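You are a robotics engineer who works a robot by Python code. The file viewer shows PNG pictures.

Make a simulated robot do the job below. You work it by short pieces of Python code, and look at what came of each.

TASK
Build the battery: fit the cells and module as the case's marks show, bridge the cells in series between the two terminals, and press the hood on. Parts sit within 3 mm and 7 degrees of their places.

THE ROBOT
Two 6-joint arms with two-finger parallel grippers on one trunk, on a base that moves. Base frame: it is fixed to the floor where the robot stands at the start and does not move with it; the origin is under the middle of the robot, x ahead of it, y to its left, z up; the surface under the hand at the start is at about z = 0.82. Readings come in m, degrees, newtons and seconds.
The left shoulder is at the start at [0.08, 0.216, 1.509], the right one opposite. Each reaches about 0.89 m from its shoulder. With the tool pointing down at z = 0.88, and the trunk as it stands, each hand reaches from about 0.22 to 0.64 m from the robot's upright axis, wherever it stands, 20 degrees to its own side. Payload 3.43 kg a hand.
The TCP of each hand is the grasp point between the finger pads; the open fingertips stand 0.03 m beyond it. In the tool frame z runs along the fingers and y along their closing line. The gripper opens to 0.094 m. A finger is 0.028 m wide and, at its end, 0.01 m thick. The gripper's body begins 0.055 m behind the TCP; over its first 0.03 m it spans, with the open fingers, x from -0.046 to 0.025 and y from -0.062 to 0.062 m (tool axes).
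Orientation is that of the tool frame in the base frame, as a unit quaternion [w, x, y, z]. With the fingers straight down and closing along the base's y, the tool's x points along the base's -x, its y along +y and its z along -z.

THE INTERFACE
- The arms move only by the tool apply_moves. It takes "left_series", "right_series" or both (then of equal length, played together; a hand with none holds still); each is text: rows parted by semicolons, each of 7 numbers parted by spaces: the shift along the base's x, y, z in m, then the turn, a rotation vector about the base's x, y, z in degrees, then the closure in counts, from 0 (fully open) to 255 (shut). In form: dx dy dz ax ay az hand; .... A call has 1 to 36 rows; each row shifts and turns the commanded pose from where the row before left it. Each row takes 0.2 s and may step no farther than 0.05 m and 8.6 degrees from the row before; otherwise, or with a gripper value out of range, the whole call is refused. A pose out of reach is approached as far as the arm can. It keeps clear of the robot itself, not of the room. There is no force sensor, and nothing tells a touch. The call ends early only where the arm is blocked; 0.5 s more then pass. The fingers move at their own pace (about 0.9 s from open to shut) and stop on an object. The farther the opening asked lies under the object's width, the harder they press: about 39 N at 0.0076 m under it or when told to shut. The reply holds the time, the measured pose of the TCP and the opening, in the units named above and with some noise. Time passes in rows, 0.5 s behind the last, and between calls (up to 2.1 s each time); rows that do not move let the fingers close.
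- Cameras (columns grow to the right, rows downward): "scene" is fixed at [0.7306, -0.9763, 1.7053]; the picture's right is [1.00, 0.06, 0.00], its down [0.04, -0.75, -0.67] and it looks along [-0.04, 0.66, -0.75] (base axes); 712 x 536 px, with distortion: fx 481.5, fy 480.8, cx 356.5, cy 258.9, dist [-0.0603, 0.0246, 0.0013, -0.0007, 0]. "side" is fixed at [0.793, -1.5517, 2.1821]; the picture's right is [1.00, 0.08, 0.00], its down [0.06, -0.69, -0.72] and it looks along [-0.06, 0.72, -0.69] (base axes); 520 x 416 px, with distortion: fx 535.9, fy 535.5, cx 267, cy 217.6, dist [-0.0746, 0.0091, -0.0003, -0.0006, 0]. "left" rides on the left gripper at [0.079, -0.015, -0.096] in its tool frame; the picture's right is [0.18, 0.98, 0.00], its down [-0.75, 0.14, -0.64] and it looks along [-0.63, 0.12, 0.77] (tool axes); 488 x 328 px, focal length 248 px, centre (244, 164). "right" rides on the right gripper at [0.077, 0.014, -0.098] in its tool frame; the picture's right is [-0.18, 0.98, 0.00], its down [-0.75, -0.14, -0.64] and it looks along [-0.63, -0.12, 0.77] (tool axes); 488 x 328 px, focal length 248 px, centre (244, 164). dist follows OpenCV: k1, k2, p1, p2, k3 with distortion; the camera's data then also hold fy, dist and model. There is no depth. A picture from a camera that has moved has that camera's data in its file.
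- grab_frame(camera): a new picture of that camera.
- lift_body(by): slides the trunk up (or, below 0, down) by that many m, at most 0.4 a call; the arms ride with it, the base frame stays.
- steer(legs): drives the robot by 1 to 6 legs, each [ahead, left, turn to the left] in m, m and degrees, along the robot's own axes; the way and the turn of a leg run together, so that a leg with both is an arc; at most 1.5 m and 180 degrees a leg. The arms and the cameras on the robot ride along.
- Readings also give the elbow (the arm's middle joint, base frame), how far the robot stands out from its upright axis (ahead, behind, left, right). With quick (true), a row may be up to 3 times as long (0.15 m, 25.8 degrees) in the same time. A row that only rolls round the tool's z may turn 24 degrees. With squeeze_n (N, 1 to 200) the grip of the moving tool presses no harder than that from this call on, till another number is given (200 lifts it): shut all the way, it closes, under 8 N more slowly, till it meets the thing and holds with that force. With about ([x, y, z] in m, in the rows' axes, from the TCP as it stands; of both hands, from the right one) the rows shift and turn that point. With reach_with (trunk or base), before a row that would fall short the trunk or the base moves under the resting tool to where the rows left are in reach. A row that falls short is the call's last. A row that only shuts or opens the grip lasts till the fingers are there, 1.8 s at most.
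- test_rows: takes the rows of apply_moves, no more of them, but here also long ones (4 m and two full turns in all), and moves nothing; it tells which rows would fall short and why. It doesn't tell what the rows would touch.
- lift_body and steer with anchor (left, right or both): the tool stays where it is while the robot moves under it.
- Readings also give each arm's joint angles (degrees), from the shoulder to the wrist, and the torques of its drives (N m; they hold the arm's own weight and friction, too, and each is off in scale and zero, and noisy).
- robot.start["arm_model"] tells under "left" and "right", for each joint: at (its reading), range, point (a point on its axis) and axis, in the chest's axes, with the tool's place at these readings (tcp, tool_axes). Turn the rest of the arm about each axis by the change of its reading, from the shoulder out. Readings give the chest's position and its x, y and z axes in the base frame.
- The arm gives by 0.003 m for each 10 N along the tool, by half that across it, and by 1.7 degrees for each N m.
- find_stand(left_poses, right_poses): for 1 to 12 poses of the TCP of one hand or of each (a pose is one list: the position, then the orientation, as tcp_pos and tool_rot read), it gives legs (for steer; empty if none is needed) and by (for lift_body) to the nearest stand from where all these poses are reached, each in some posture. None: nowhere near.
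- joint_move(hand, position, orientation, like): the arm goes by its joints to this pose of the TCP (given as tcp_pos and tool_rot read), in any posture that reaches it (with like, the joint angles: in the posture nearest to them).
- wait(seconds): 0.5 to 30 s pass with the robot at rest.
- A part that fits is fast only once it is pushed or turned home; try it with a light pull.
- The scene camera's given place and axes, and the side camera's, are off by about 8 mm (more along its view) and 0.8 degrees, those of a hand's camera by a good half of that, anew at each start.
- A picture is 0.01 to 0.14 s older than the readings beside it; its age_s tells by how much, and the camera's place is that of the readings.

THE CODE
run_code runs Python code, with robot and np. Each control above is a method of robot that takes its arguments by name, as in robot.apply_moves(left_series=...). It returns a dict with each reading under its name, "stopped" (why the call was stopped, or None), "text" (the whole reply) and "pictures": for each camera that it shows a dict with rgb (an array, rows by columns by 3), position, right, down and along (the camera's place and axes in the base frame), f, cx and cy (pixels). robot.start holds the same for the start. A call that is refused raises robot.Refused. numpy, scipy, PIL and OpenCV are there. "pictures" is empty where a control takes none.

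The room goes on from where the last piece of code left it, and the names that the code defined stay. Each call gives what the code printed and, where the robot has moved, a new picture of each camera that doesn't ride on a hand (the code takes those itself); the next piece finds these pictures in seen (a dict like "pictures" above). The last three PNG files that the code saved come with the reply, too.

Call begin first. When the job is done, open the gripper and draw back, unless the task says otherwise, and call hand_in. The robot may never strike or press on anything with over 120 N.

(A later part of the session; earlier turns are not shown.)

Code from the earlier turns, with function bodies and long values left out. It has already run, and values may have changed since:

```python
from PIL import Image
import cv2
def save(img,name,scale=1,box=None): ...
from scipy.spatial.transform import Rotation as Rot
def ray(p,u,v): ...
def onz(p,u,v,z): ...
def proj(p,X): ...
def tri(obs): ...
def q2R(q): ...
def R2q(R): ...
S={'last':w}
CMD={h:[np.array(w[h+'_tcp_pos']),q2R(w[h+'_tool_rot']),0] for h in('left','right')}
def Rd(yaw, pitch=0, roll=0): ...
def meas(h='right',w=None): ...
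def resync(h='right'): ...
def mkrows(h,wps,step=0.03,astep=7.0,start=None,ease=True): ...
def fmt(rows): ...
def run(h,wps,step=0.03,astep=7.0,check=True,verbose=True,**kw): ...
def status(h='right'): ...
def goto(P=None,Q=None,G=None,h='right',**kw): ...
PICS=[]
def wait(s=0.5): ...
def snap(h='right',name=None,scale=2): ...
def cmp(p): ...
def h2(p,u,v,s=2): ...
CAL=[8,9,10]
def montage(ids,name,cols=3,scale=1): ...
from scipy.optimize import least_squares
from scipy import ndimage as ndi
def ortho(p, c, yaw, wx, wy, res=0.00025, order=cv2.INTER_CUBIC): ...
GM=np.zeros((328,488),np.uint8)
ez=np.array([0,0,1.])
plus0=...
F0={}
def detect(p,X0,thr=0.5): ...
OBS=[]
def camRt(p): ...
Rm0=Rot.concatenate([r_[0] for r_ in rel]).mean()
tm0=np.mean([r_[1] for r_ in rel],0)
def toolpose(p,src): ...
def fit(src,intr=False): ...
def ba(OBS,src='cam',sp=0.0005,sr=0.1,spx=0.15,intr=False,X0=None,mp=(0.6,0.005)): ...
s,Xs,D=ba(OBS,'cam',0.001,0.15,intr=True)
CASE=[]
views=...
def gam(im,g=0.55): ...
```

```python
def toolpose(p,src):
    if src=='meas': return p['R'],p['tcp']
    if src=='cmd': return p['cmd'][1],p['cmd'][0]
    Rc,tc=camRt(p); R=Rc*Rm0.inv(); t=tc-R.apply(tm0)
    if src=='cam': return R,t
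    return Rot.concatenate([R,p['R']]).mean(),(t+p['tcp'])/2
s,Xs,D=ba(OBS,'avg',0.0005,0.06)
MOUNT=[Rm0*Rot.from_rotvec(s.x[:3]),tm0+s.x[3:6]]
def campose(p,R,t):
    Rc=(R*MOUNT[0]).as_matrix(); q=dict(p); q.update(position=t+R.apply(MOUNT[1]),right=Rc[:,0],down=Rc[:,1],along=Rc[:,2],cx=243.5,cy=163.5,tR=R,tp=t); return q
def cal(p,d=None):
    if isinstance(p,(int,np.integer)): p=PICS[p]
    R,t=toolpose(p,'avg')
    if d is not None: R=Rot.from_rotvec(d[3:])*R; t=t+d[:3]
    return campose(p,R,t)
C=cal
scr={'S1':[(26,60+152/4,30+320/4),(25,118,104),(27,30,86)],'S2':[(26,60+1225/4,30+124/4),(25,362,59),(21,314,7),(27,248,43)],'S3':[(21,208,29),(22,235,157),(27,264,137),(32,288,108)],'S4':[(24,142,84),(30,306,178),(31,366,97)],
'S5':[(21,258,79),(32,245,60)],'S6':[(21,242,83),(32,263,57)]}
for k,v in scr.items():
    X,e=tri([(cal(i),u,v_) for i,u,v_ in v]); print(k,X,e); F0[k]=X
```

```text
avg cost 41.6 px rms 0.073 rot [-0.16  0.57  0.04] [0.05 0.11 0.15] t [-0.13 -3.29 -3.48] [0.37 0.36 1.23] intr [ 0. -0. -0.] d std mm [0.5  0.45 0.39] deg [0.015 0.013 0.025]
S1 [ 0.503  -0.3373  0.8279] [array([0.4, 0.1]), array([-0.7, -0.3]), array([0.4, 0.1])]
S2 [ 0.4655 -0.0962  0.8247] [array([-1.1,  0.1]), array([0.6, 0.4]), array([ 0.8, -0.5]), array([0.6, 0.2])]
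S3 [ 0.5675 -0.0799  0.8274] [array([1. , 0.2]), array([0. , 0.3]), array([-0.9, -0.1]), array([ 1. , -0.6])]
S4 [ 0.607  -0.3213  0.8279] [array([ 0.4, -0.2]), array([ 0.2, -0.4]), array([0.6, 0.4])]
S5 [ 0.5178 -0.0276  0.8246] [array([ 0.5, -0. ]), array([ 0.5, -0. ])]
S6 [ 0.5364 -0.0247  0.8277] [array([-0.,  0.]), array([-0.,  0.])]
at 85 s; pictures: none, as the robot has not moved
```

```python
def detscrew(p,X0):
    im,X,uv=ortho(p,X0,9,0.022,0.022,0.0002)
    cu=uv[25:-25,25:-25]
    if (X0-p['position'])@p['along']<0.05: return None
    if cu[...,0].min()<1 or cu[...,0].max()>486 or cu[...,1].min()<1 or cu[...,1].max()>326: return None
    if GM[cu[...,1].astype(int),cu[...,0].astype(int)].any(): return None
    g=im[...,0].astype(float)*0.7+im[...,1]*0.3
    lo=np.percentile(g[20:-20,20:-20],25); hi=np.percentile(g[35:-35,35:-35],90)
    if hi-lo<35: return None
    m=ndi.binary_fill_holes(g>lo+0.35*(hi-lo)); lab,n=ndi.label(m); best=None
    for i in range(1,n+1):
        mm=lab==i; A=mm.sum()*0.04
        if not 30<A<110: continue
        pts_=np.argwhere(mm).astype(np.int32); hull=cv2.convexHull(pts_[:,::-1].copy()); mh=np.zeros(mm.shape,np.uint8); cv2.fillConvexPoly(mh,hull,1); mh=mh>0
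        c=np.array(ndi.center_of_mass(mh)); d=np.linalg.norm(c-55)*0.2
        if d<3.5 and not(mm[0].any() or mm[-1].any() or mm[:,0].any() or mm[:,-1].any()): best=(mh,mh.sum()*0.04)
    if best is None: return None
    return proj(p,X[best[0]].mean(0))[0],best[1]
for k in scr: F0[k][2]=0.8275
F0.update({k:v for k,v in Xs.items()})
OBS=[]
for i in CAL+CASE:
    p=cal(i)
    for k,X0 in F0.items():
        d=detscrew(p,X0) if k[0]=='S' else (detect(p,X0) if (X0-p['position'])@p['along']>0.05 else None)
        if d is not None: OBS.append((i,k,d[0],d[1]))
print([(o[0],o[1],round(o[3])) for o in OBS if o[1][0]=='S'])
s,Xs,D=ba(OBS,'avg',0.0005,0.06)
MOUNT=[Rm0*Rot.from_rotvec(s.x[:3]),tm0+s.x[3:6]]
for k,v in Xs.items(): print(k,v)
for i,d in D.items(): print(i,(d[:3]*1000).round(2),np.degrees(d[3:]).round(2),((toolpose(PICS[i],'avg')[1]+d[:3]-PICS[i]['cmd'][0])*1000).round(1),(Rot.from_rotvec(d[3:])*toolpose(PICS[i],'avg')[0]*PICS[i]['cmd'][1].inv()).as_rotvec(degrees=True).round(2))
```

```text
[(8, 'S3', 64), (8, 'S6', 53), (10, 'S5', 57), (11, 'S6', 52), (14, 'S6', 49), (16, 'S3', 62), (16, 'S6', 50), (17, 'S3', 56), (17, 'S6', 45), (21, 'S3', 47), (21, 'S5', 52), (21, 'S6', 47), (22, 'S2', 50), (22, 'S3', 48), (22, 'S5', 61), (23, 'S2', 52), (23, 'S3', 53), (24, 'S4', 53), (25, 'S1', 48), (25, 'S2', 45), (25, 'S5', 45), (26, 'S1', 52), (26, 'S2', 46), (26, 'S5', 54), (27, 'S1', 48), (27, 'S2', 46), (27, 'S3', 53), (27, 'S5', 54), (27, 'S6', 47), (28, 'S3', 47), (29, 'S1', 54), (29, 'S2', 48), (29, 'S4', 64), (30, 'S1', 55), (30, 'S4', 57), (31, 'S2', 49), (32, 'S2', 55), (32, 'S3', 48), (32, 'S5', 48), (32, 'S6', 47)]
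avg cost 69.7 px rms 0.078 rot [-0.13  0.64 -0.1 ] [0.04 0.04 0.04] t [-0.76 -3.43 -2.25] [0.21 0.19 0.94] intr [ 0. -0. -0.] d std mm [0.5  0.36 0.33] deg [0.02  0.02  0.032]
A1+ [ 0.468  -0.0175  0.9132]
A1- [ 0.4816 -0.0153  0.9131]
A2+ [0.4738 0.0341 0.9133]
A2- [0.4601 0.0319 0.9133]
A3+ [0.4658 0.0835 0.9134]
A3- [0.4521 0.0813 0.9133]
A4+ [0.444  0.1306 0.9133]
A4- [0.4577 0.1329 0.9133]
A5+ [0.4361 0.1801 0.9133]
A5- [0.4497 0.1824 0.9133]
B1+ [0.5646 0.0995 0.9133]
B1- [0.5509 0.0973 0.9132]
B2+ [0.5428 0.1466 0.9133]
B2- [0.5565 0.1489 0.9134]
B3+ [0.5348 0.196  0.9133]
B3- [0.5485 0.1983 0.9132]
S1 [ 0.5039 -0.3375  0.8262]
S2 [ 0.4652 -0.0969  0.8253]
S3 [ 0.568  -0.0803  0.8256]
S4 [ 0.6069 -0.3208  0.8265]
S5 [ 0.5171 -0.0277  0.8252]
S6 [ 0.5365 -0.0246  0.8253]
8 [-0.34 -0.04 -0.63] [0.   0.02 0.01] [0.8 2.2 0.2] [-0.22  0.02  0.16]
9 [-0.7   0.42  0.1 ] [0.02 0.03 0.03] [0.9 0.8 1. ] [-0.02 -0.13 -0.2 ]
10 [0.62 0.26 0.16] [-0.01 -0.03  0.03] [1.4 1.2 0.2] [0.16 0.05 0.06]
11 [-0.33  0.44 -0.22] [ 0.02  0.03 -0.06] [2.2 0.5 0.1] [0.16 0.12 0.11]
12 [-0.59  0.25 -0.82] [0.01 0.02 0.02] [0.9 0.9 2.2] [-0.05 -0.06 -0.32]
13 [ 0.33 -0.61  0.64] [-0.04 -0.   -0.01] [0.2 1.6 0.5] [ 0.36 -0.08 -0.  ]
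14 [ 0.1  -0.45  0.41] [ 0.01 -0.01 -0.05] [1.3 0.8 0.3] [ 0.12 -0.1  -0.07]
15 [ 0.8   0.09 -0.03] [-0.01 -0.02 -0.02] [ 0.4  1.3 -0.4] [-0.12  0.12 -0.09]
16 [-0.95  0.33  0.17] [ 0.03  0.03 -0.05] [0.4 2.2 0.5] [ 0.07  0.24 -0.22]
17 [ 0.31 -0.93 -0.08] [-0.04 -0.02  0.  ] [ 1.3  1.  -0. ] [-0.1  -0.02 -0.29]
18 [ 0.29 -0.14 -0.08] [-0. -0.  0.] [1.8 0.6 0.4] [-0.36  0.06 -0.18]
19 [0.4  0.26 0.33] [ 0.01 -0.01  0.03] [1.8 2.3 1.3] [-0.17 -0.28 -0.18]
20 [ 0.61  0.57 -0.23] [0.03 0.   0.02] [2.1 2.8 0.5] [-0.05  0.03  0.03]
21 [-0.72  0.12  0.14] [ 0.01 -0.02  0.06] [3.1 1.3 0.2] [0.08 0.05 0.07]
22 [-0.17 -0.1   0.15] [-0.01 -0.    0.03] [3.8 1.  2.3] [0.04 0.08 0.11]
23 [0.35 0.23 0.02] [ 0.01 -0.02 -0.01] [2.7 0.5 1.1] [0.   0.12 0.07]
24 [-0.44  0.25 -0.24] [ 0.01  0.02 -0.01] [ 3.5  1.5 -0.3] [-0.32 -0.17 -0.04]
25 [0.03 0.08 0.2 ] [ 0.02 -0.   -0.05] [3.  1.8 0.4] [-0.22  0.09 -0.17]
26 [ 0.53 -0.12 -0.4 ] [-0.01 -0.01 -0.02] [2.3 1.7 0.1] [-0.21  0.41 -0.17]
27 [-0.32 -0.04  0.6 ] [-0.02  0.02 -0.04] [2.9 3.2 1.1] [ 0.06  0.2  -0.09]
28 [-0.64 -0.71 -0.35] [-0.03  0.03  0.01] [2.3 1.8 0.1] [0.17 0.12 0.01]
29 [ 0.83 -0.12  0.12] [-0.   -0.03  0.06] [2.4 2.9 0.7] [ 0.07  0.06 -0.04]
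30 [ 0.21  0.2  -0.13] [ 0.01 -0.02 -0.01] [ 1.1  1.8 -0.3] [ 0.06  0.06 -0.02]
31 [-0.35 -0.31  0.14] [-0.01  0.02  0.02] [2.9 1.4 0.9] [ 0.13 -0.33 -0.09]
32 [0.14 0.07 0.02] [-0.01 -0.02 -0.02] [2.1 1.7 0.3] [ 0.15  0.33 -0.25]
at 85 s; pictures: none, as the robot has not moved
```

```python
DD=dict(D); LM=dict(Xs)
def cp(i): return cal(i,DD.get(i))
cc=np.mean([LM[k] for k in('S1','S2','S3','S4')],0); dv=LM['S2']+LM['S3']-LM['S1']-LM['S4']; CY=np.degrees(np.arctan2(-dv[0],dv[1])); print(cc,CY,np.linalg.norm(dv)/2,np.linalg.norm(LM['S3']-LM['S2']))
def orthom(p,c,yaw,wx,wy,res,mask=GM):
    im,X,uv=ortho(p,c,yaw,wx,wy,res)
    ok=(uv[...,0]>1)&(uv[...,0]<486)&(uv[...,1]>1)&(uv[...,1]<326)
    ok&=mask[np.clip(uv[...,1],0,327).astype(int),np.clip(uv[...,0],0,487).astype(int)]==0
    return im,ok
def stack(ids,c,yaw,wx,wy,res):
    ims=[];oks=[]
    for i in ids:
        im,ok=orthom(cp(i),c,yaw,wx,wy,res); ims.append(im.astype(float)); oks.append(ok)
    ims=np.array(ims);oks=np.array(oks)
    return (ims*oks[...,None]).sum(0)/np.maximum(oks.sum(0),1)[...,None],ims,oks
ids=CASE[1:]
for z in np.arange(0.868,0.892,0.002):
    m,_,_=stack(ids,[cc[0],cc[1],z],CY,0.04,0.19,0.0004)
    g=m.mean((0,2)); print(round(z,4),np.abs(np.diff(g)).sum().round(1),(np.diff(g)**2).sum().round(1))
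```

```text
[ 0.536  -0.2089  0.8259] 9.173194934617136 0.2436698356312742 0.10410220680871046
0.868 325.0 456.9
0.87 342.7 569.7
0.872 364.6 741.3
0.874 465.2 1529.5
0.876 484.4 1769.4
0.878 330.3 558.2
0.88 320.8 580.6
0.882 373.9 672.2
0.884 389.5 656.6
0.886 397.7 688.9
0.888 407.4 712.3
0.89 401.8 777.6
0.892 403.7 701.3
at 85 s; pictures: none, as the robot has not moved
```

```python
for z in np.arange(0.874,0.8765,0.0005):
    m,_,_=stack(ids,[cc[0],cc[1],z],CY,0.04,0.19,0.0004)
    g=m.mean((0,2)); print(round(z,4),(np.diff(g)**2).sum().round(1))
ZC=0.875
m,ims,oks=stack(ids,[cc[0],cc[1],ZC],CY,0.09,0.24,0.0002)
out=np.clip(m*3,0,255).astype(np.uint8)
def grid(out,wx,wy,res,stepm=0.01):
    out=out.copy()
    for v in np.arange(-0.2,0.2001,stepm):
        j=int(round((v+wy/2)/res)); i=int(round((v+wx/2)/res))
        if 0<=j<out.shape[1]:
            cv2.line(out,(j,0),(j,8),(255,255,0),1); cv2.putText(out,'%d'%round(v*1000),(j-10,20),cv2.FONT_HERSHEY_SIMPLEX,0.35,(255,255,0),1)
        if 0<=i<out.shape[0]:
            cv2.line(out,(0,i),(8,i),(255,255,0),1); cv2.putText(out,'%d'%round(v*1000),(10,i+4),cv2.FONT_HERSHEY_SIMPLEX,0.35,(255,255,0),1)
    return out
save(grid(out,0.09,0.24,0.0002),'a.png')
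import matplotlib; matplotlib.use('Agg'); import matplotlib.pyplot as plt
fig,ax=plt.subplots(3,1,figsize=(14,10))
ys=np.arange(m.shape[1])*0.2-120; xs=np.arange(m.shape[0])*0.2-45
ax[0].plot(ys,m[115:225].mean((0,2)));ax[0].plot(ys,m[225:335].mean((0,2)));ax[0].grid();ax[0].set_xticks(np.arange(-120,121,10))
for k,i in enumerate(ids):
    for a_,sl in((1,slice(150,550)),(2,slice(650,1050))):
        o=oks[k][:,sl]; pr=(ims[k][:,sl].mean(2)*o).sum(1)/np.maximum(o.sum(1),1); pr[o.sum(1)<100]=np.nan
        ax[a_].plot(xs,pr,label=str(i))
for a_ in(1,2): ax[a_].grid(); ax[a_].set_xticks(np.arange(-44,45,2)); ax[a_].set_ylim(0,70)
ax[1].legend(ncol=6); plt.tight_layout(); plt.savefig('b.png',dpi=90); plt.close()
```

```text
0.874 1529.5
0.8745 1859.8
0.875 2077.5
0.8755 2061.5
0.876 1769.4
Traceback (most recent call last):
  File "code18", line 18, in <module>
    import matplotlib; matplotlib.use('Agg'); import matplotlib.pyplot as plt
    ^^^^^^^^^^^^^^^^^
ModuleNotFoundError: No module named 'matplotlib'
at 85 s; pictures: a.png
```

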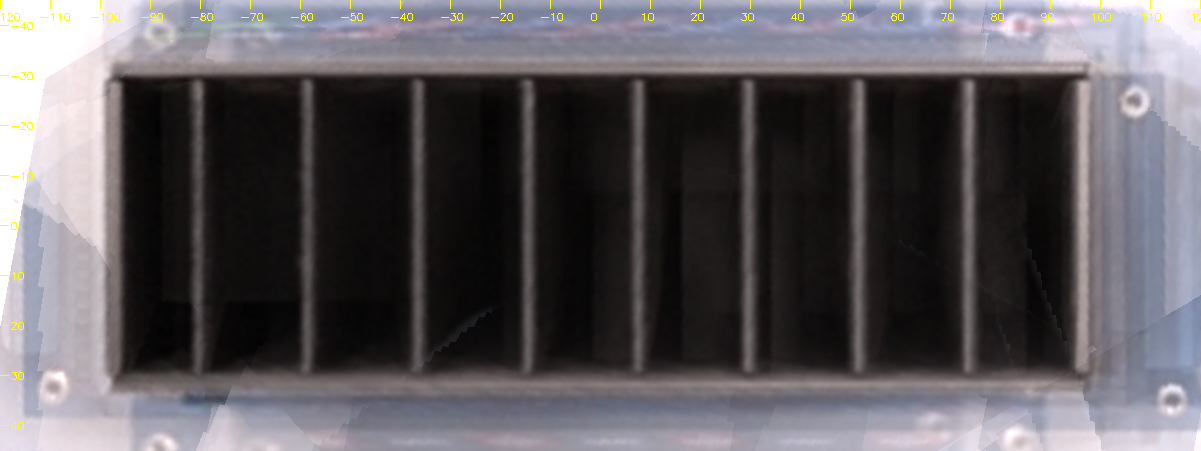

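```python
ZC=0.8752
m,ims,oks=stack(ids,[cc[0],cc[1],ZC],CY,0.09,0.24,0.0002)
ys=np.arange(m.shape[1])*0.2-120; xs=np.arange(m.shape[0])*0.2-45
def peaks(pr,guess,hw=2.5):
    o=[]
    for g_ in guess:
        sel=np.abs(ys-g_)<hw; v=pr[sel]; wv=np.clip(v-(v.min()+v.max())/2,0,None); o.append((ys[sel]*wv).sum()/wv.sum())
    return np.array(o)
gs=-80.5+22.05*np.arange(8)
pa=peaks(m[100:200].mean((0,2)),gs); pb=peaks(m[250:350].mean((0,2)),gs); print(pa,pb,np.polyfit(np.arange(8),(pa+pb)/2,1),'yaw',np.degrees((pb-pa).mean()/30))
print('wall profile'); 
for sl in(slice(120,400),slice(800,1050)):
    pr=m[:,sl].mean((1,2)); print([(round(x_,1),int(v)) for x_,v in zip(xs[50:95:2],pr[50:95:2])]); print([(round(x_,1),int(v)) for x_,v in zip(xs[355:402:2],pr[355:402:2])])
pr=m[120:330].mean((0,2)); print([(round(x_,1),int(v)) for x_,v in zip(ys[95:135:2],pr[95:135:2])]);print([(round(x_,1),int(v)) for x_,v in zip(ys[1065:1105:2],pr[1065:1105:2])])
CELL={k:(LM[k+'+']+LM[k+'-'])/2 for k in plus0}
for k in CELL: d=LM[k+'+']-LM[k+'-']; print(k,CELL[k],np.degrees(np.arctan(d[1]/d[0])).round(2),np.linalg.norm(d))
outs=[]
for k in('A3','B2'):
    m2,_,_=stack(CAL,CELL[k],9.1,0.07,0.04,0.0001); outs.append(grid(m2.astype(np.uint8),0.07,0.04,0.0001,0.005))
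cb=2*CELL['B1']-CELL['B2']
for z in (0.909,0.9133):
    m2,_,_=stack(CAL+[21],[cb[0],cb[1],z],9.1,0.07,0.04,0.0001); outs.append(grid(np.clip(m2*1.5,0,255).astype(np.uint8),0.07,0.04,0.0001,0.005))
montage(outs,'a.png',4)
```

```text
[-80.3105 -58.426  -36.3612 -14.3707   7.6359  29.6319  51.6823  73.6415] [-80.3125 -58.4575 -36.3805 -14.3869   7.5719  29.6301  51.6049  73.5739] [ 21.9982 -80.3708] yaw -0.06679629865622345
wall profile
[(np.float64(-35.0), 52), (np.float64(-34.6), 52), (np.float64(-34.2), 52), (np.float64(-33.8), 53), (np.float64(-33.4), 53), (np.float64(-33.0), 52), (np.float64(-32.6), 50), (np.float64(-32.2), 47), (np.float64(-31.8), 45), (np.float64(-31.4), 45), (np.float64(-31.0), 43), (np.float64(-30.6), 38), (np.float64(-30.2), 29), (np.float64(-29.8), 19), (np.float64(-29.4), 12), (np.float64(-29.0), 9), (np.float64(-28.6), 9), (np.float64(-28.2), 10), (np.float64(-27.8), 10), (np.float64(-27.4), 10), (np.float64(-27.0), 9), (np.float64(-26.6), 8), (np.float64(-26.2), 8)]
[(np.float64(26.0), 7), (np.float64(26.4), 8), (np.float64(26.8), 8), (np.float64(27.2), 9), (np.float64(27.6), 10), (np.float64(28.0), 11), (np.float64(28.4), 13), (np.float64(28.8), 15), (np.float64(29.2), 18), (np.float64(29.6), 22), (np.float64(30.0), 26), (np.float64(30.4), 29), (np.float64(30.8), 32), (np.float64(31.2), 34), (np.float64(31.6), 36), (np.float64(32.0), 38), (np.float64(32.4), 38), (np.float64(32.8), 39), (np.float64(33.2), 41), (np.float64(33.6), 41), (np.float64(34.0), 39), (np.float64(34.4), 37), (np.float64(34.8), 37), (np.float64(35.2), 38)]
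[(np.float64(-35.0), 55), (np.float64(-34.6), 56), (np.float64(-34.2), 56), (np.float64(-33.8), 55), (np.float64(-33.4), 54), (np.float64(-33.0), 53), (np.float64(-32.6), 50), (np.float64(-32.2), 48), (np.float64(-31.8), 49), (np.float64(-31.4), 52), (np.float64(-31.0), 50), (np.float64(-30.6), 41), (np.float64(-30.2), 28), (np.float64(-29.8), 18), (np.float64(-29.4), 13), (np.float64(-29.0), 11), (np.float64(-28.6), 11), (np.float64(-28.2), 12), (np.float64(-27.8), 11), (np.float64(-27.4), 11), (np.float64(-27.0), 11), (np.float64(-26.6), 10), (np.float64(-26.2), 10)]
[(np.float64(26.0), 11), (np.float64(26.4), 11), (np.float64(26.8), 12), (np.float64(27.2), 12), (np.float64(27.6), 13), (np.float64(28.0), 15), (np.float64(28.4), 16), (np.float64(28.8), 19), (np.float64(29.2), 22), (np.float64(29.6), 25), (np.float64(30.0), 28), (np.float64(30.4), 31), (np.float64(30.8), 36), (np.float64(31.2), 42), (np.float64(31.6), 47), (np.float64(32.0), 48), (np.float64(32.4), 45), (np.float64(32.8), 43), (np.float64(33.2), 43), (np.float64(33.6), 43), (np.float64(34.0), 41), (np.float64(34.4), 40), (np.float64(34.8), 41), (np.float64(35.2), 42)]
[(np.float64(-101.0), 70), (np.float64(-100.6), 71), (np.float64(-100.2), 71), (np.float64(-99.8), 70), (np.float64(-99.4), 65), (np.float64(-99.0), 57), (np.float64(-98.6), 48), (np.float64(-98.2), 44), (np.float64(-97.8), 44), (np.float64(-97.4), 42), (np.float64(-97.0), 41), (np.float64(-96.6), 39), (np.float64(-96.2), 34), (np.float64(-95.8), 25), (np.float64(-95.4), 17), (np.float64(-95.0), 11), (np.float64(-94.6), 7), (np.float64(-94.2), 6), (np.float64(-93.8), 5), (np.float64(-93.4), 5)]
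[(np.float64(93.0), 10), (np.float64(93.4), 11), (np.float64(93.8), 13), (np.float64(94.2), 17), (np.float64(94.6), 23), (np.float64(95.0), 30), (np.float64(95.4), 39), (np.float64(95.8), 49), (np.float64(96.2), 55), (np.float64(96.6), 56), (np.float64(97.0), 55), (np.float64(97.4), 50), (np.float64(97.8), 42), (np.float64(98.2), 38), (np.float64(98.6), 40), (np.float64(99.0), 42), (np.float64(99.4), 43), (np.float64(99.8), 43), (np.float64(100.2), 41), (np.float64(100.6), 40)]
A1 [ 0.4748 -0.0164  0.9132] 9.18 0.013786274417913365
A2 [0.4669 0.033  0.9133] 9.22 0.01385326691611645
A3 [0.4589 0.0824 0.9133] 9.01 0.013873523915855127
A4 [0.4509 0.1317 0.9133] 9.19 0.013818888381053543
A5 [0.4429 0.1812 0.9133] 9.4 0.013781542521638072
B1 [0.5577 0.0984 0.9133] 9.16 0.013840084433870685
B2 [0.5497 0.1477 0.9133] 9.22 0.013858729725880075
B3 [0.5417 0.1972 0.9132] 9.54 0.013858794732966888
at 85 s; pictures: a.png
```

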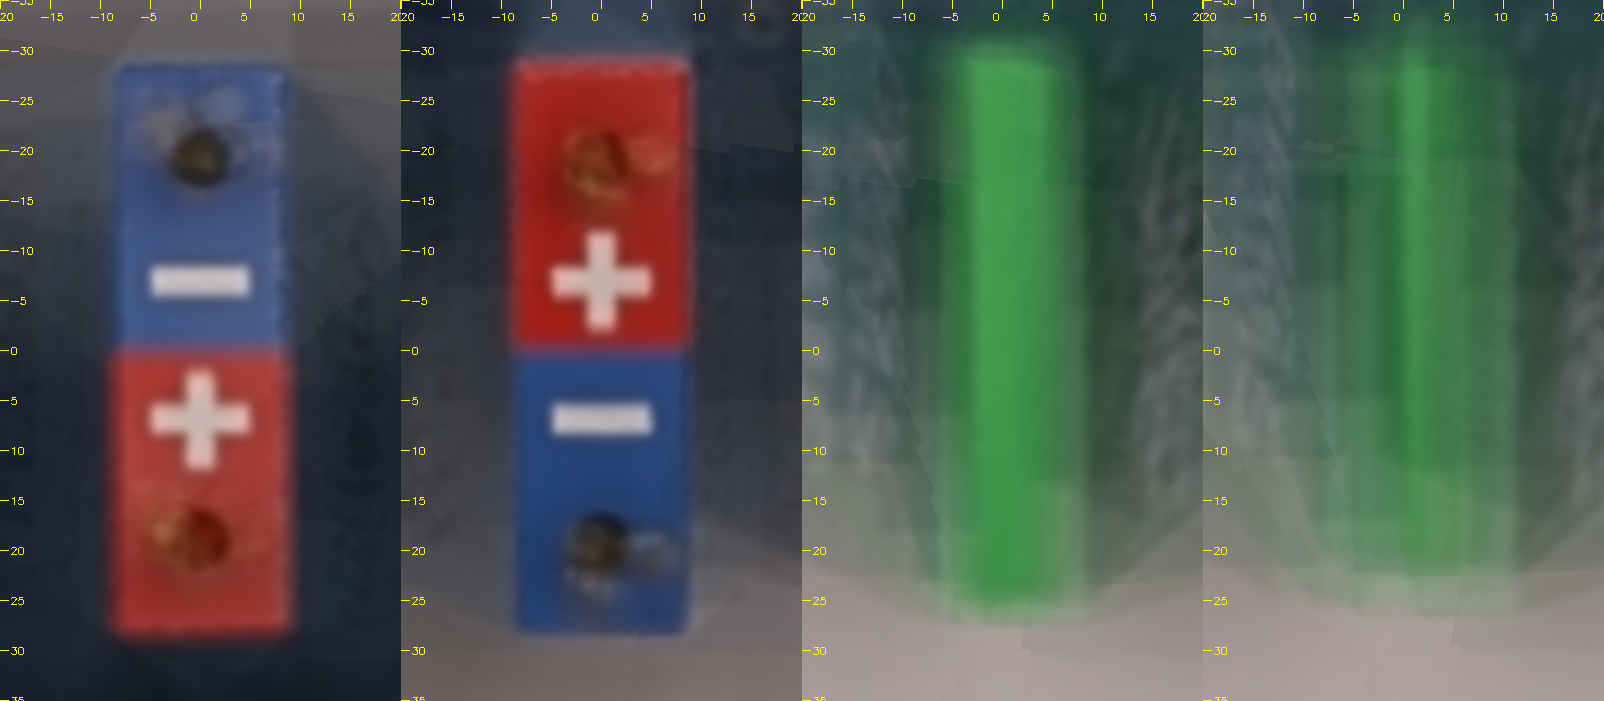

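```python
def toolcam(p):
    return campose(p,Rot.identity(),np.zeros(3))
def draw(p,segs,name,scale=3,box=None,g=1.0,col=(255,255,0),pts=None):
    im=gam(p['rgb'],g); box=box or (0,0,im.shape[1],im.shape[0])
    im=np.array(Image.fromarray(im).crop(box).resize(((box[2]-box[0])*scale,(box[3]-box[1])*scale),Image.BICUBIC))
    def px(X): return np.round(((proj(p,np.array(X))-box[:2]+0.5)*scale-0.5)*16).astype(int)
    for s_ in segs:
        uv=px(s_)
        for a_,b_ in zip(uv[:-1],uv[1:]): cv2.line(im,tuple(map(int,a_)),tuple(map(int,b_)),col,1,cv2.LINE_AA,4)
    if pts is not None:
        for a_ in px(pts): cv2.circle(im,tuple(map(int,a_)),32,(0,255,255),1,cv2.LINE_AA,4)
    if name: Image.fromarray(im).save(name)
    return im
def fingers(op):
    return [[(-.014,s*op/2,-0.02),(-.014,s*op/2,.03),(.014,s*op/2,.03),(.014,s*op/2,-0.02)] for s in(-1,1)]
draw(toolcam(PICS[22]),fingers(0.094),'a.png',4,(100,60,400,240),0.6)
outs=[]
for z in (0.899,0.902,0.905,0.907):
    m2,_,_=stack(CAL+[21],[cb[0],cb[1],z],9.2,0.07,0.04,0.0001); outs.append(grid(np.clip(m2*1.5,0,255).astype(np.uint8),0.07,0.04,0.0001,0.005))
montage(outs,'b.png',4)
goto([0.60,-0.05,1.0],Rd(0),255); wait(1.0); p=snap(); status()
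draw(toolcam(p),fingers(0.0),'c.png',6,(170,70,330,220),0.6)
```

```text
t 88.3 p [ 0.6015 -0.048   1.0013] err mm [1.5 2.  1.3] rerr [-0.11  0.23 -0.23] open 0.0 q [18.7, 16.1, 0.0, 86.8, -0.2, -103.0, 1.5] chest 1.509
t 89.3 p [ 0.6015 -0.048   1.0012] err mm [1.5 2.  1.2] rerr [-0.    0.23 -0.34] open 0.0 q [18.7, 16.1, 0.0, 86.8, -0.1, -103.0, 1.5] chest 1.509
at 89 s; pictures: scene, side, a.png, b.png, c.png
```

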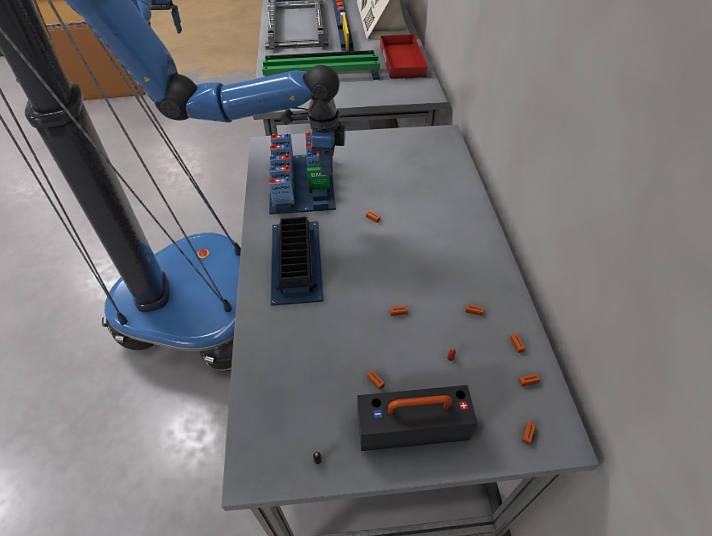

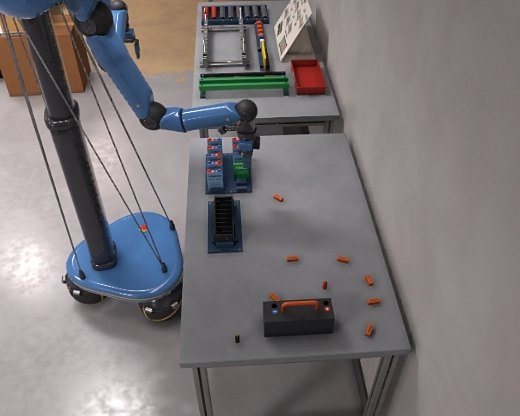

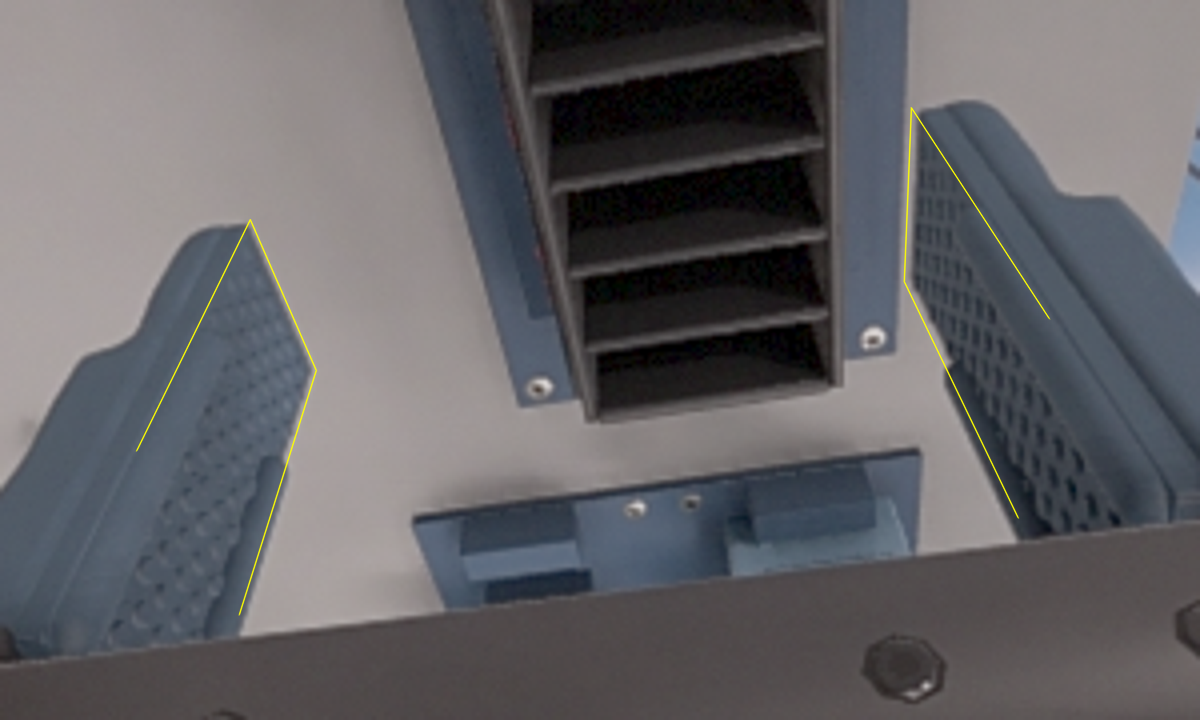

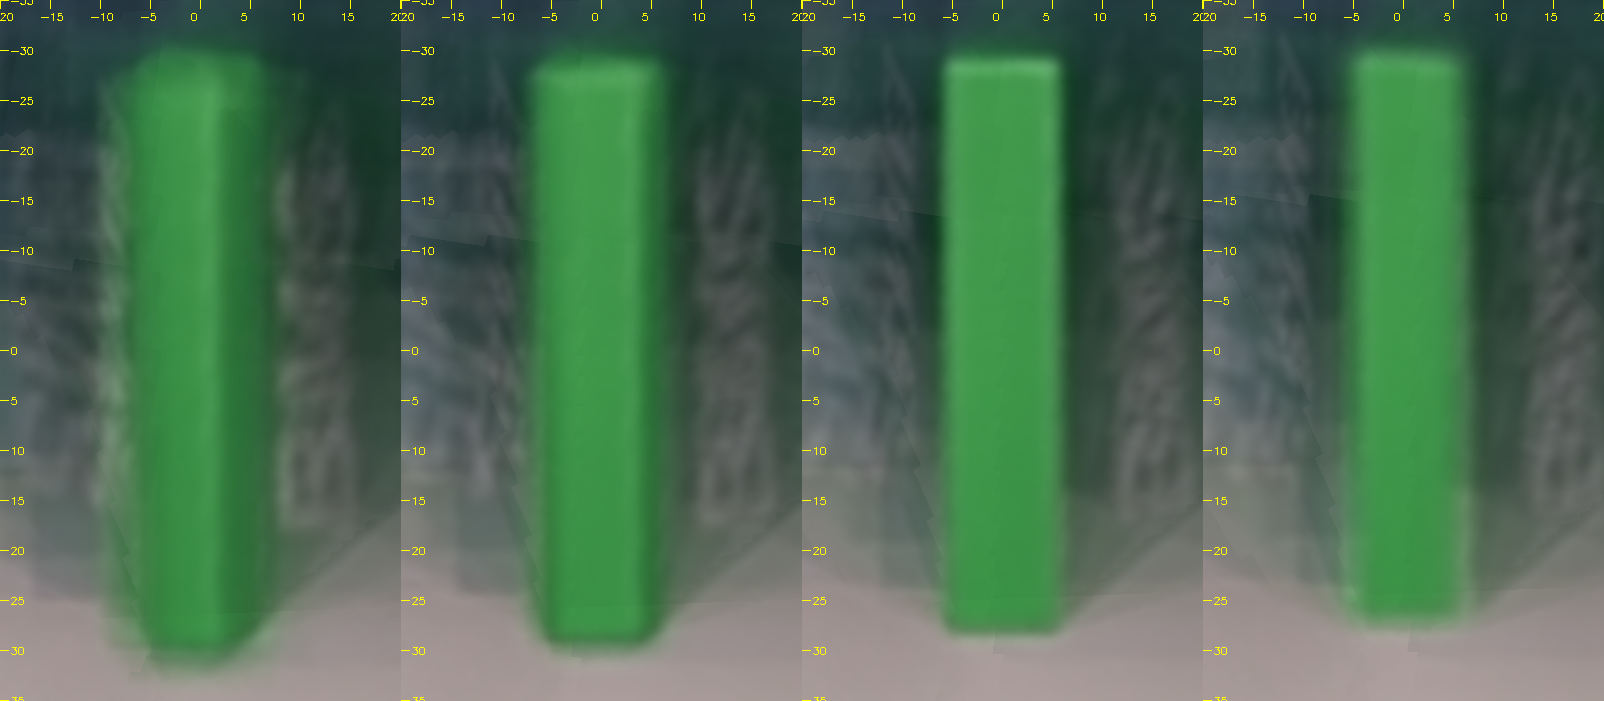

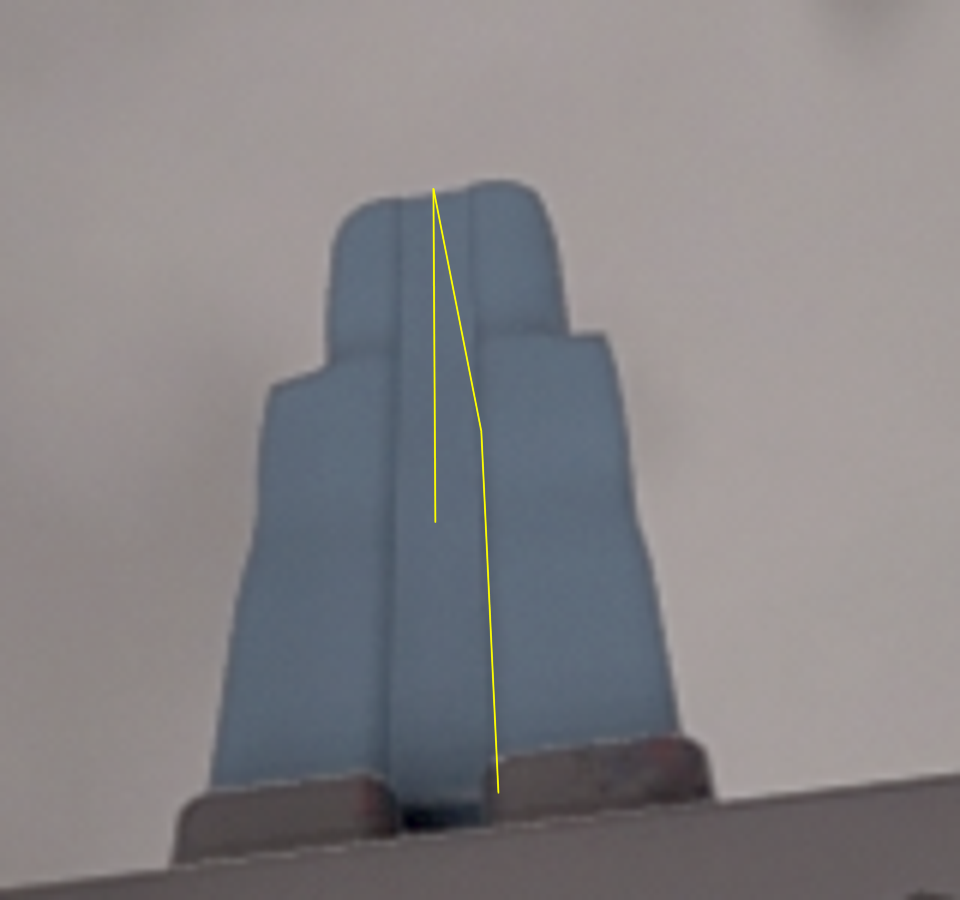

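```python
CYAW=9.17
ex=np.array([np.cos(np.radians(CYAW)),np.sin(np.radians(CYAW)),0]);ey=np.cross(ez,ex)
def cs(x,y,z): return np.array([cc[0],cc[1],0])+x*ex+y*ey+z*ez
def tocs(X): d=np.array(X)-[cc[0],cc[1],0]; return np.array([d@ex,d@ey,d[2]])
def gmask(op,extra=None):
    M=np.zeros((328,488),np.uint8); tc=toolcam(PICS[22])
    cv2.fillPoly(M,[np.array([(0,328),(40,295),(42,280),(75,226),(425,185),(474,255),(488,290),(488,328)],np.int32)],1)
    boxes=[]
    for s_ in(-1,1):
        boxes+= [((-.0155,.0155),(s_*(op/2-0.001),s_*(op/2+0.012)),(0,0.0315)),((-.0155,.0155),(s_*(op/2-0.001),s_*(op/2+0.017)),(-0.05,0.012)),((-.02,.021),(s_*(op/2),s_*(op/2+0.021)),(-0.06,-0.033))]
    for b_ in boxes+(extra or []):
        P=np.array([[x,y,z] for x in b_[0] for y in b_[1] for z in b_[2]])
        cv2.fillConvexPoly(M,cv2.convexHull(np.round(proj(tc,P)).astype(np.int32)),1)
    return M
def cnt(op): return int(round(255*(1-op/0.094)))
def locate(p,keys,extra=None,sp=0.0005,sr=0.06,verbose=True):
    global GM
    GM=gmask(p['opening'],extra); q=cal(p); obs=[]
    for k in keys:
        X0=LM[k]
        if (X0-q['position'])@q['along']<0.05: continue
        d=detscrew(q,X0) if k[0]=='S' else detect(q,X0)
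        if d is not None: obs.append((k,d[0],0.25 if k[0]=='S' else 0.12))
    if not obs: print('no landmarks'); return q
    Xk=np.array([LM[o[0]] for o in obs]); uv=np.array([o[1] for o in obs]); sg=np.array([o[2] for o in obs])[:,None]
    def res(d):
        e=(proj(cal(p,d),Xk)-uv)/sg; e=e/np.sqrt(np.sqrt(1+(e/2)**2))
        return np.r_[e.ravel(),d[:3]/sp,d[3:]/np.radians(sr)]
    s_=least_squares(res,np.zeros(6),x_scale=1e-3); q=cal(p,s_.x); DD[p['id']]=s_.x
    if verbose: print('  loc',[o[0] for o in obs],'d',(s_.x[:3]*1000).round(2),'px',np.abs(proj(q,Xk)-uv).max().round(2))
    return q
RACK=set(plus0); 
def rackkeys(): return [k+s_ for k in RACK for s_ in'+-']+['S1','S2','S3','S4','S5','S6']
def correct(q,P,Q,gain=1.0,move=True,dz=0.0,step=0.01,G=None):
    e=np.array(P)-q['tp']; er=(Q*q['tR'].inv()).as_rotvec(degrees=True)
    print('  err mm (case axes)',np.round([e@ex*1000,e@ey*1000,e[2]*1000],2),'deg',er.round(2))
    if move: goto(CMD['right'][0]+gain*e+dz*ez,Rot.from_rotvec(er*gain,degrees=True)*CMD['right'][1],G,verbose=False,step=step)
    return e,er
BIAS=np.array([0.0015,0.0015,0.0005])
def approach(c,yaw,xoff=-0.0045,up=0.010,op=0.076,zt=1.0):
    Q=Rd(yaw); P=np.array(c)+up*ez-Q.apply([xoff,0,0])
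    cur=CMD['right'][0]
    wps=[]
    if cur[2]<zt-0.005: wps.append(([cur[0],cur[1],zt],None,None))
    wps+=[([P[0]-BIAS[0],P[1]-BIAS[1],zt],Q,cnt(op)),(P-BIAS+0.04*ez,Q,None)]
    run('right',wps,verbose=False,step=0.035)
    q=locate(snap(),rackkeys()); correct(q,P+0.04*ez,Q,dz=-0.04,step=0.015)
    q=locate(snap(),rackkeys()); e,er=correct(q,P,Q,move=False)
    if np.abs(e).max()>0.0005 or np.abs(er).max()>0.15:
        correct(q,P,Q); q=locate(snap(),rackkeys()); correct(q,P,Q,move=False)
    return q,P,Q
q,P,Q=approach(CELL['A1'],99.2)
def boxsegs(c,hx,hy,h,yaw=9.2):
    R=Rot.from_euler('z',yaw,degrees=True); top=[np.array(c)+R.apply([a*hx,b*hy,0]) for a,b in((-1,-1),(1,-1),(1,1),(-1,1),(-1,-1))]
    return [top,[t-h*ez for t in top]]+[[t,t-h*ez] for t in top[:4]]
draw(q,boxsegs(CELL['A1'],.029,.009,.09),'a.png',3,g=0.7)
```

```text
loc ['A2+', 'A2-', 'A1+', 'A1-', 'S5', 'S6'] d [ 0.24 -0.22 -0.59] px 0.18
  err mm (case axes) [-1.18 -0.88  0.92] deg [ 0.26 -0.12  0.19]
  loc ['A1+', 'A1-', 'S5', 'S6'] d [-0.1   0.09 -0.47] px 0.18
  err mm (case axes) [ 0.04  0.81 -0.9 ] deg [-0.22  0.37  0.23]
  err mm (case axes) [ 0.04  0.81 -0.9 ] deg [-0.22  0.37  0.23]
  loc ['A1+', 'A1-', 'S5', 'S6'] d [-0.15 -0.06  0.27] px 0.46
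  err mm (case axes) [0.78 0.3  0.5 ] deg [ 0.34 -0.12 -0.27]
at 95 s; pictures: scene, side, a.png
```

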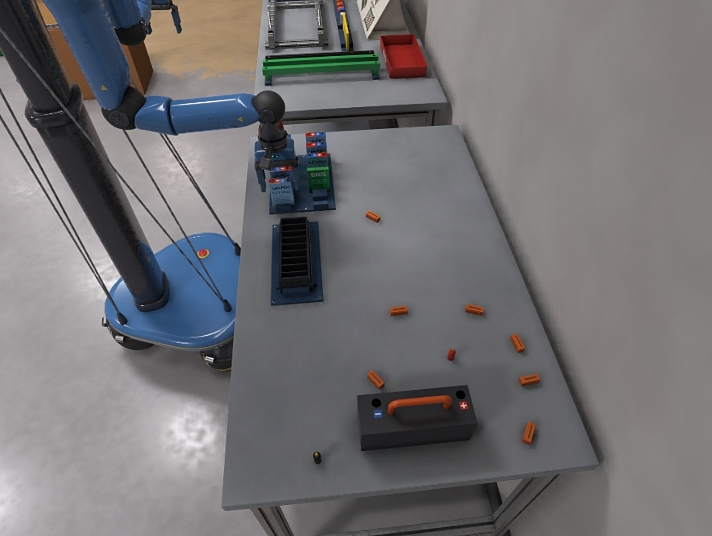

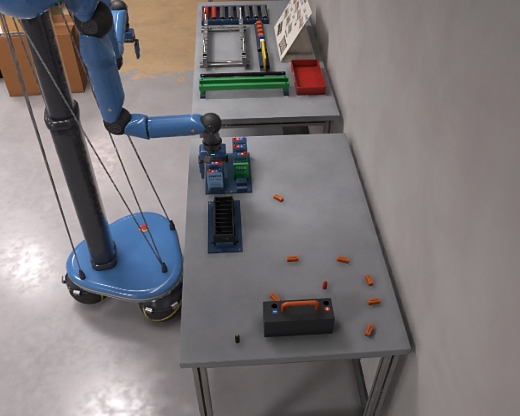

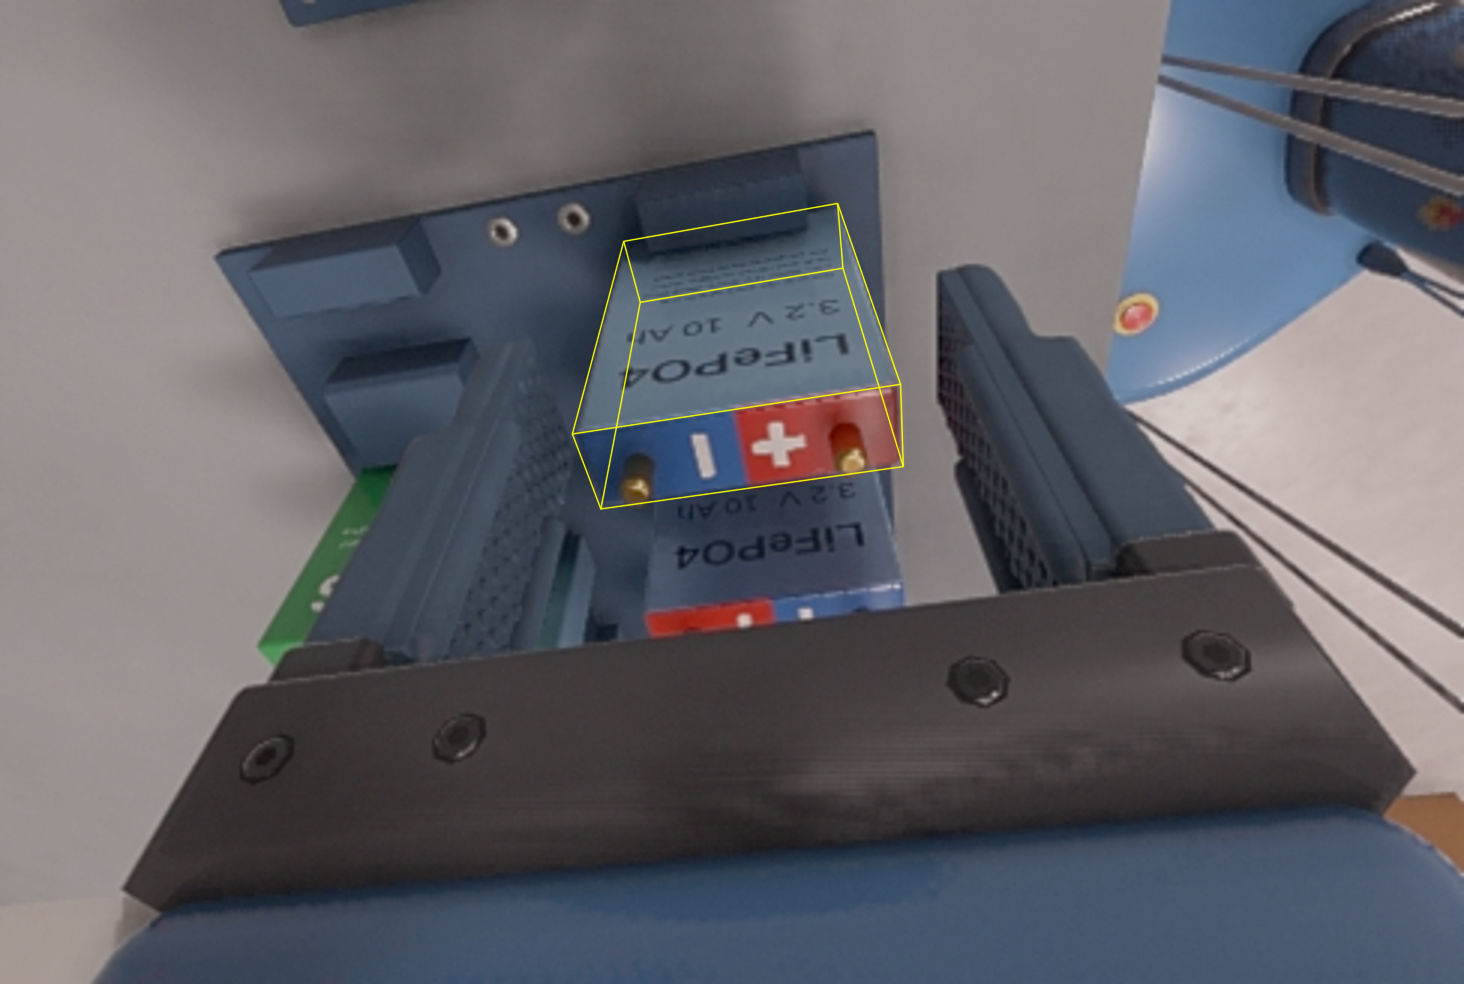

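```python
def grip(G,n=3,h='right',**kw):
    w=robot.apply_moves(**{h+'_series':'; '.join(['0 0 0 0 0 0 %d'%G]*n)},**kw); S['last']=w; CMD[h][2]=G
    print('  grip',G,'open',w[h+'_opening'],w['stopped']); return w
grip(cnt(0.063),1); grip(255,3,squeeze_n=35)
RACK.discard('A1')
p1=snap(); q1=locate(p1,rackkeys()); status()
goto(CMD['right'][0]+0.03*ez,step=0.01); goto(CMD['right'][0]+0.085*ez)
p2=snap()
ct=q['tR'].inv().apply(CELL['A1']-q['tp']); print(ct)
def toolbox(ct,hx,hy,h):
    top=[np.array(ct)+[a*hx,b*hy,0] for a,b in((-1,-1),(1,-1),(1,1),(-1,1),(-1,-1))]
    return [top,[t+h*ez for t in top]]+[[t,t+h*ez] for t in top[:4]]
draw(toolcam(p2),toolbox([ct[0],0,ct[2]],.009,.029,.09),'a.png',6,(160,40,340,200),g=0.7)
```

```text
grip 84 open 0.0635 None
  grip 255 open 0.0578 None
  loc ['S5', 'S6'] d [-0.3  -0.38 -0.11] px 0.34
t 97.2 p [ 0.475  -0.0208  0.9225] err mm [ 2.1  1.8 -0.2] rerr [-0.39  0.05 -0.21] open 0.0578 q [13.4, -4.3, 0.0, 98.2, -0.3, -94.1, -93.0] chest 1.509
t 98.5 p [ 0.476  -0.0202  0.9549] err mm [3.1 2.4 2.2] rerr [-0.39  0.05 -0.21] open 0.0578 q [13.2, -4.2, 0.0, 103.5, -0.3, -99.5, -92.8] chest 1.509
t 99.7 p [ 0.4751 -0.0215  1.0386] err mm [2.2 1.1 0.9] rerr [-0.38 -0.11 -0.21] open 0.0578 q [13.4, -2.0, 0.0, 116.6, -0.3, -114.9, -93.1] chest 1.509
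[-0.0048 -0.0008  0.0095]
at 100 s; pictures: scene, side, a.png
```

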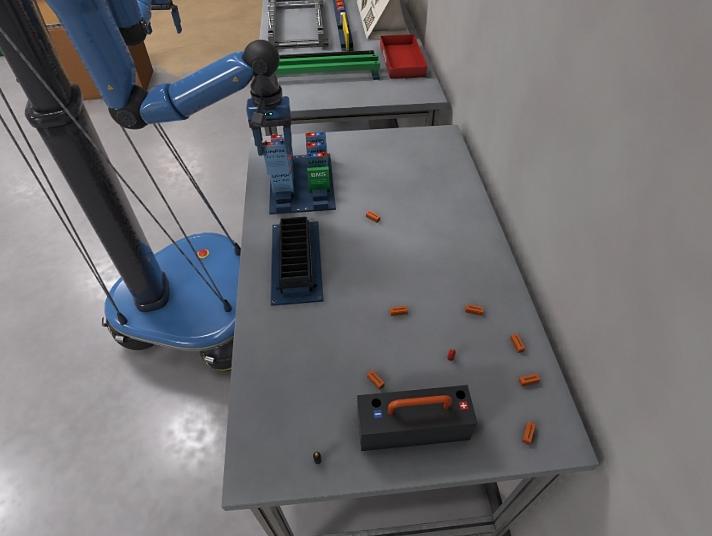

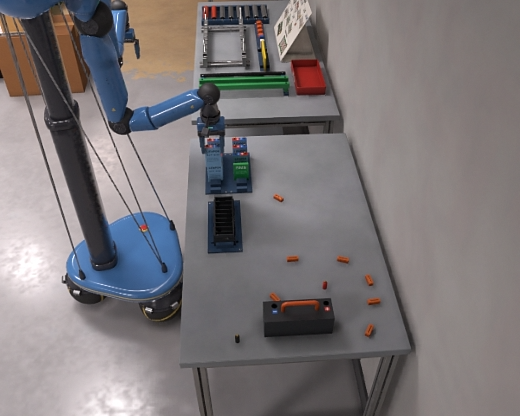

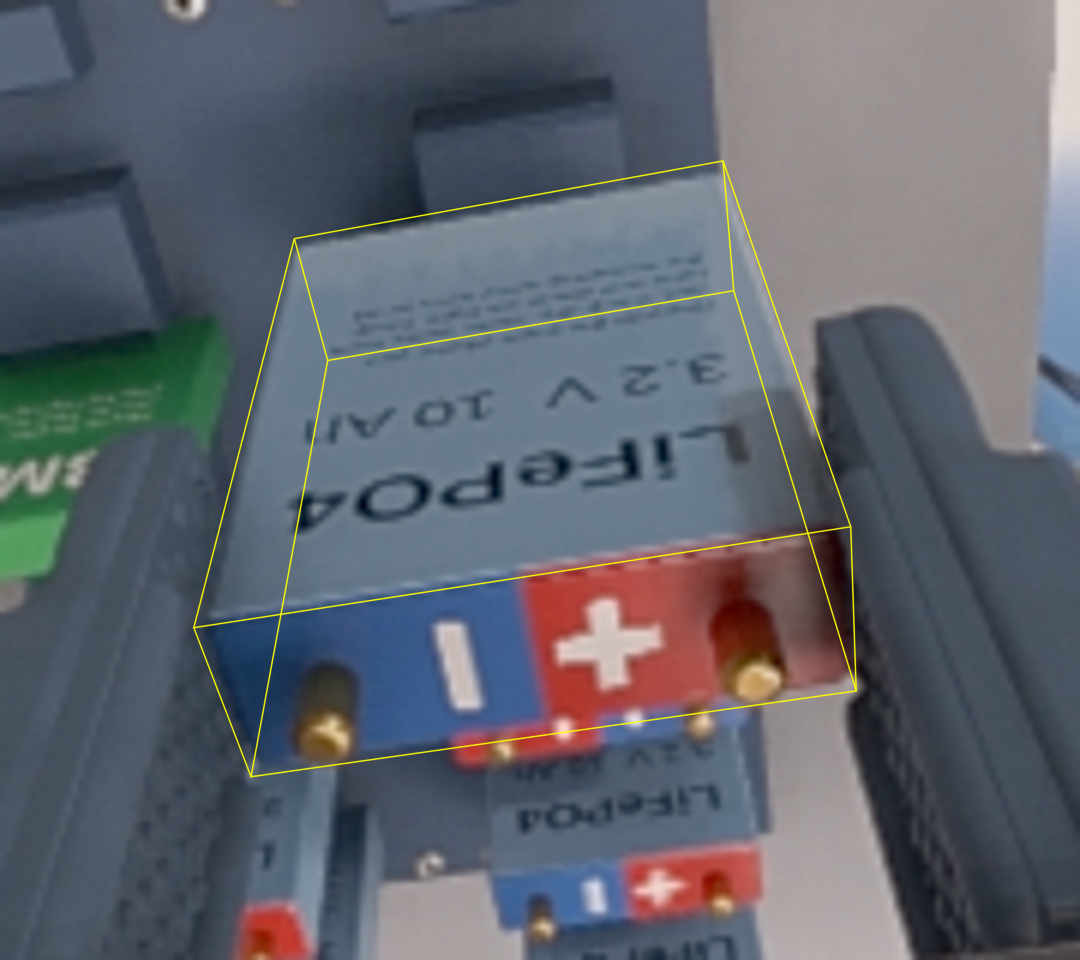

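```python
def profile(p,A,B,n,hw=0.003,res=0.0001,ns=30,mask=None,chan=None):
    A=np.array(A,float);B=np.array(B,float);n=np.array(n,float)
    ts=np.arange(-hw,hw+1e-9,res); ss=np.linspace(0,1,ns)
    X=A+ss[:,None,None]*(B-A)+ts[None,:,None]*n
    if ((X.reshape(-1,3)-p['position'])@p['along']).min()<0.03: return ts,None
    uv=proj(p,X.reshape(-1,3)).reshape(ns,len(ts),2).astype(np.float32)
    ok=((uv[...,0]>1)&(uv[...,0]<486)&(uv[...,1]>1)&(uv[...,1]<326))
    if mask is not None: ok&=mask[np.clip(uv[...,1],0,327).astype(int),np.clip(uv[...,0],0,487).astype(int)]==0
    ok=ok.all(1)
    if ok.sum()<ns*0.3: return ts,None
    im=p['rgb'].astype(np.float32); g=im@np.array(chan or [0.3,0.59,0.11],np.float32)
    v=ndi.map_coordinates(g,[uv[ok][...,1],uv[ok][...,0]],order=3,mode='nearest')
    return ts,v.mean(0)
def edge(p,A,B,n,pol=0,hw=0.003,**kw):
    ts,v=profile(p,A,B,n,hw,**kw)
    if v is None: return None,0
    g=ndi.gaussian_filter1d(v,1.5,order=1,mode='nearest'); g=np.abs(g) if pol==0 else g*pol
    k=int(np.argmax(g))
    if k<2 or k>len(g)-3 or g[k]<=0: return None,0
    lo=k;hi=k
    while lo>0 and g[lo-1]>0.5*g[k]: lo-=1
    while hi<len(g)-1 and g[hi+1]>0.5*g[k]: hi+=1
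    wv=g[lo:hi+1]-0.5*g[k]
    return (ts[lo:hi+1]*wv).sum()/wv.sum(),g[lo:hi+1].sum()
for i in(15,16,27,8,17):
    for k in('A1','A2','A3','A4','B1','B2'):
        c=CELL[k]-0.029*ex-0.087*ez; p=cp(i)
        if (p['position']-c)@ex<0.02: continue
        t,a_=edge(p,c-0.005*ey,c+0.005*ey,ez,1,hw=0.008,mask=gmask(0.094))
        if t is not None: print(i,k,'h',round(87-t*1000,1),round(a_),round((p['position']-c)@-ex,3))
    for k in('B1','B2','B3'):
        c=CELL[k]-0.029*ex-0.087*ez; p=cp(i)
        t,a_=edge(p,c-0.005*ey,c+0.005*ey,ez,1,hw=0.008,mask=gmask(0.094))
        if t is not None: print(i,k,'h',round(87-t*1000,1),round(a_),round((p['position']-c)@-ex,3))
GM=np.zeros((328,488),np.uint8)
for p in(PICS[q['id']],p1,p2):
    tc=toolcam(p); o=[]
    for s_ in(1,-1):
        X0=np.array([ct[0],s_*0.0069,ct[2]]); d=detect(tc,X0); o.append(d[0] if d else None)
    print(o,[onz(tc,*uv,ct[2]) for uv in o if uv is not None])
draw(cp(16),sum([boxsegs(CELL[k],.029,.009,.085) for k in('B1','B2')],[]),'a.png',8,(200,30,330,170),g=0.7)
```

```text
15 B1 h 87.1 8 0.127
15 B2 h 86.4 9 0.127
16 B1 h 87.2 12 0.07
16 B2 h 86.8 9 0.07
16 B3 h 86.8 10 0.07
27 B1 h 85.0 7 0.113
27 B2 h 85.7 7 0.113
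8 B1 h 87.2 13 0.124
8 B2 h 86.7 11 0.124
8 B3 h 86.5 10 0.124
17 A3 h 87.3 4 -0.024
17 A4 h 93.4 4 -0.024
17 B1 h 86.9 10 0.076
17 B2 h 86.5 10 0.076
17 B3 h 84.7 13 0.076
[array([259.1004, 147.7825]), array([234.1054, 151.5951])] [array([-0.0048,  0.0061,  0.0095]), array([-0.0049, -0.0078,  0.0095])]
[array([260.9351, 146.8172]), array([235.9964, 150.7536])] [array([-0.0043,  0.0071,  0.0095]), array([-0.0045, -0.0066,  0.0095])]
[array([260.9381, 146.8721]), array([235.9578, 150.7262])] [array([-0.0044,  0.0071,  0.0095]), array([-0.0045, -0.0067,  0.0095])]
at 100 s; pictures: a.png
```

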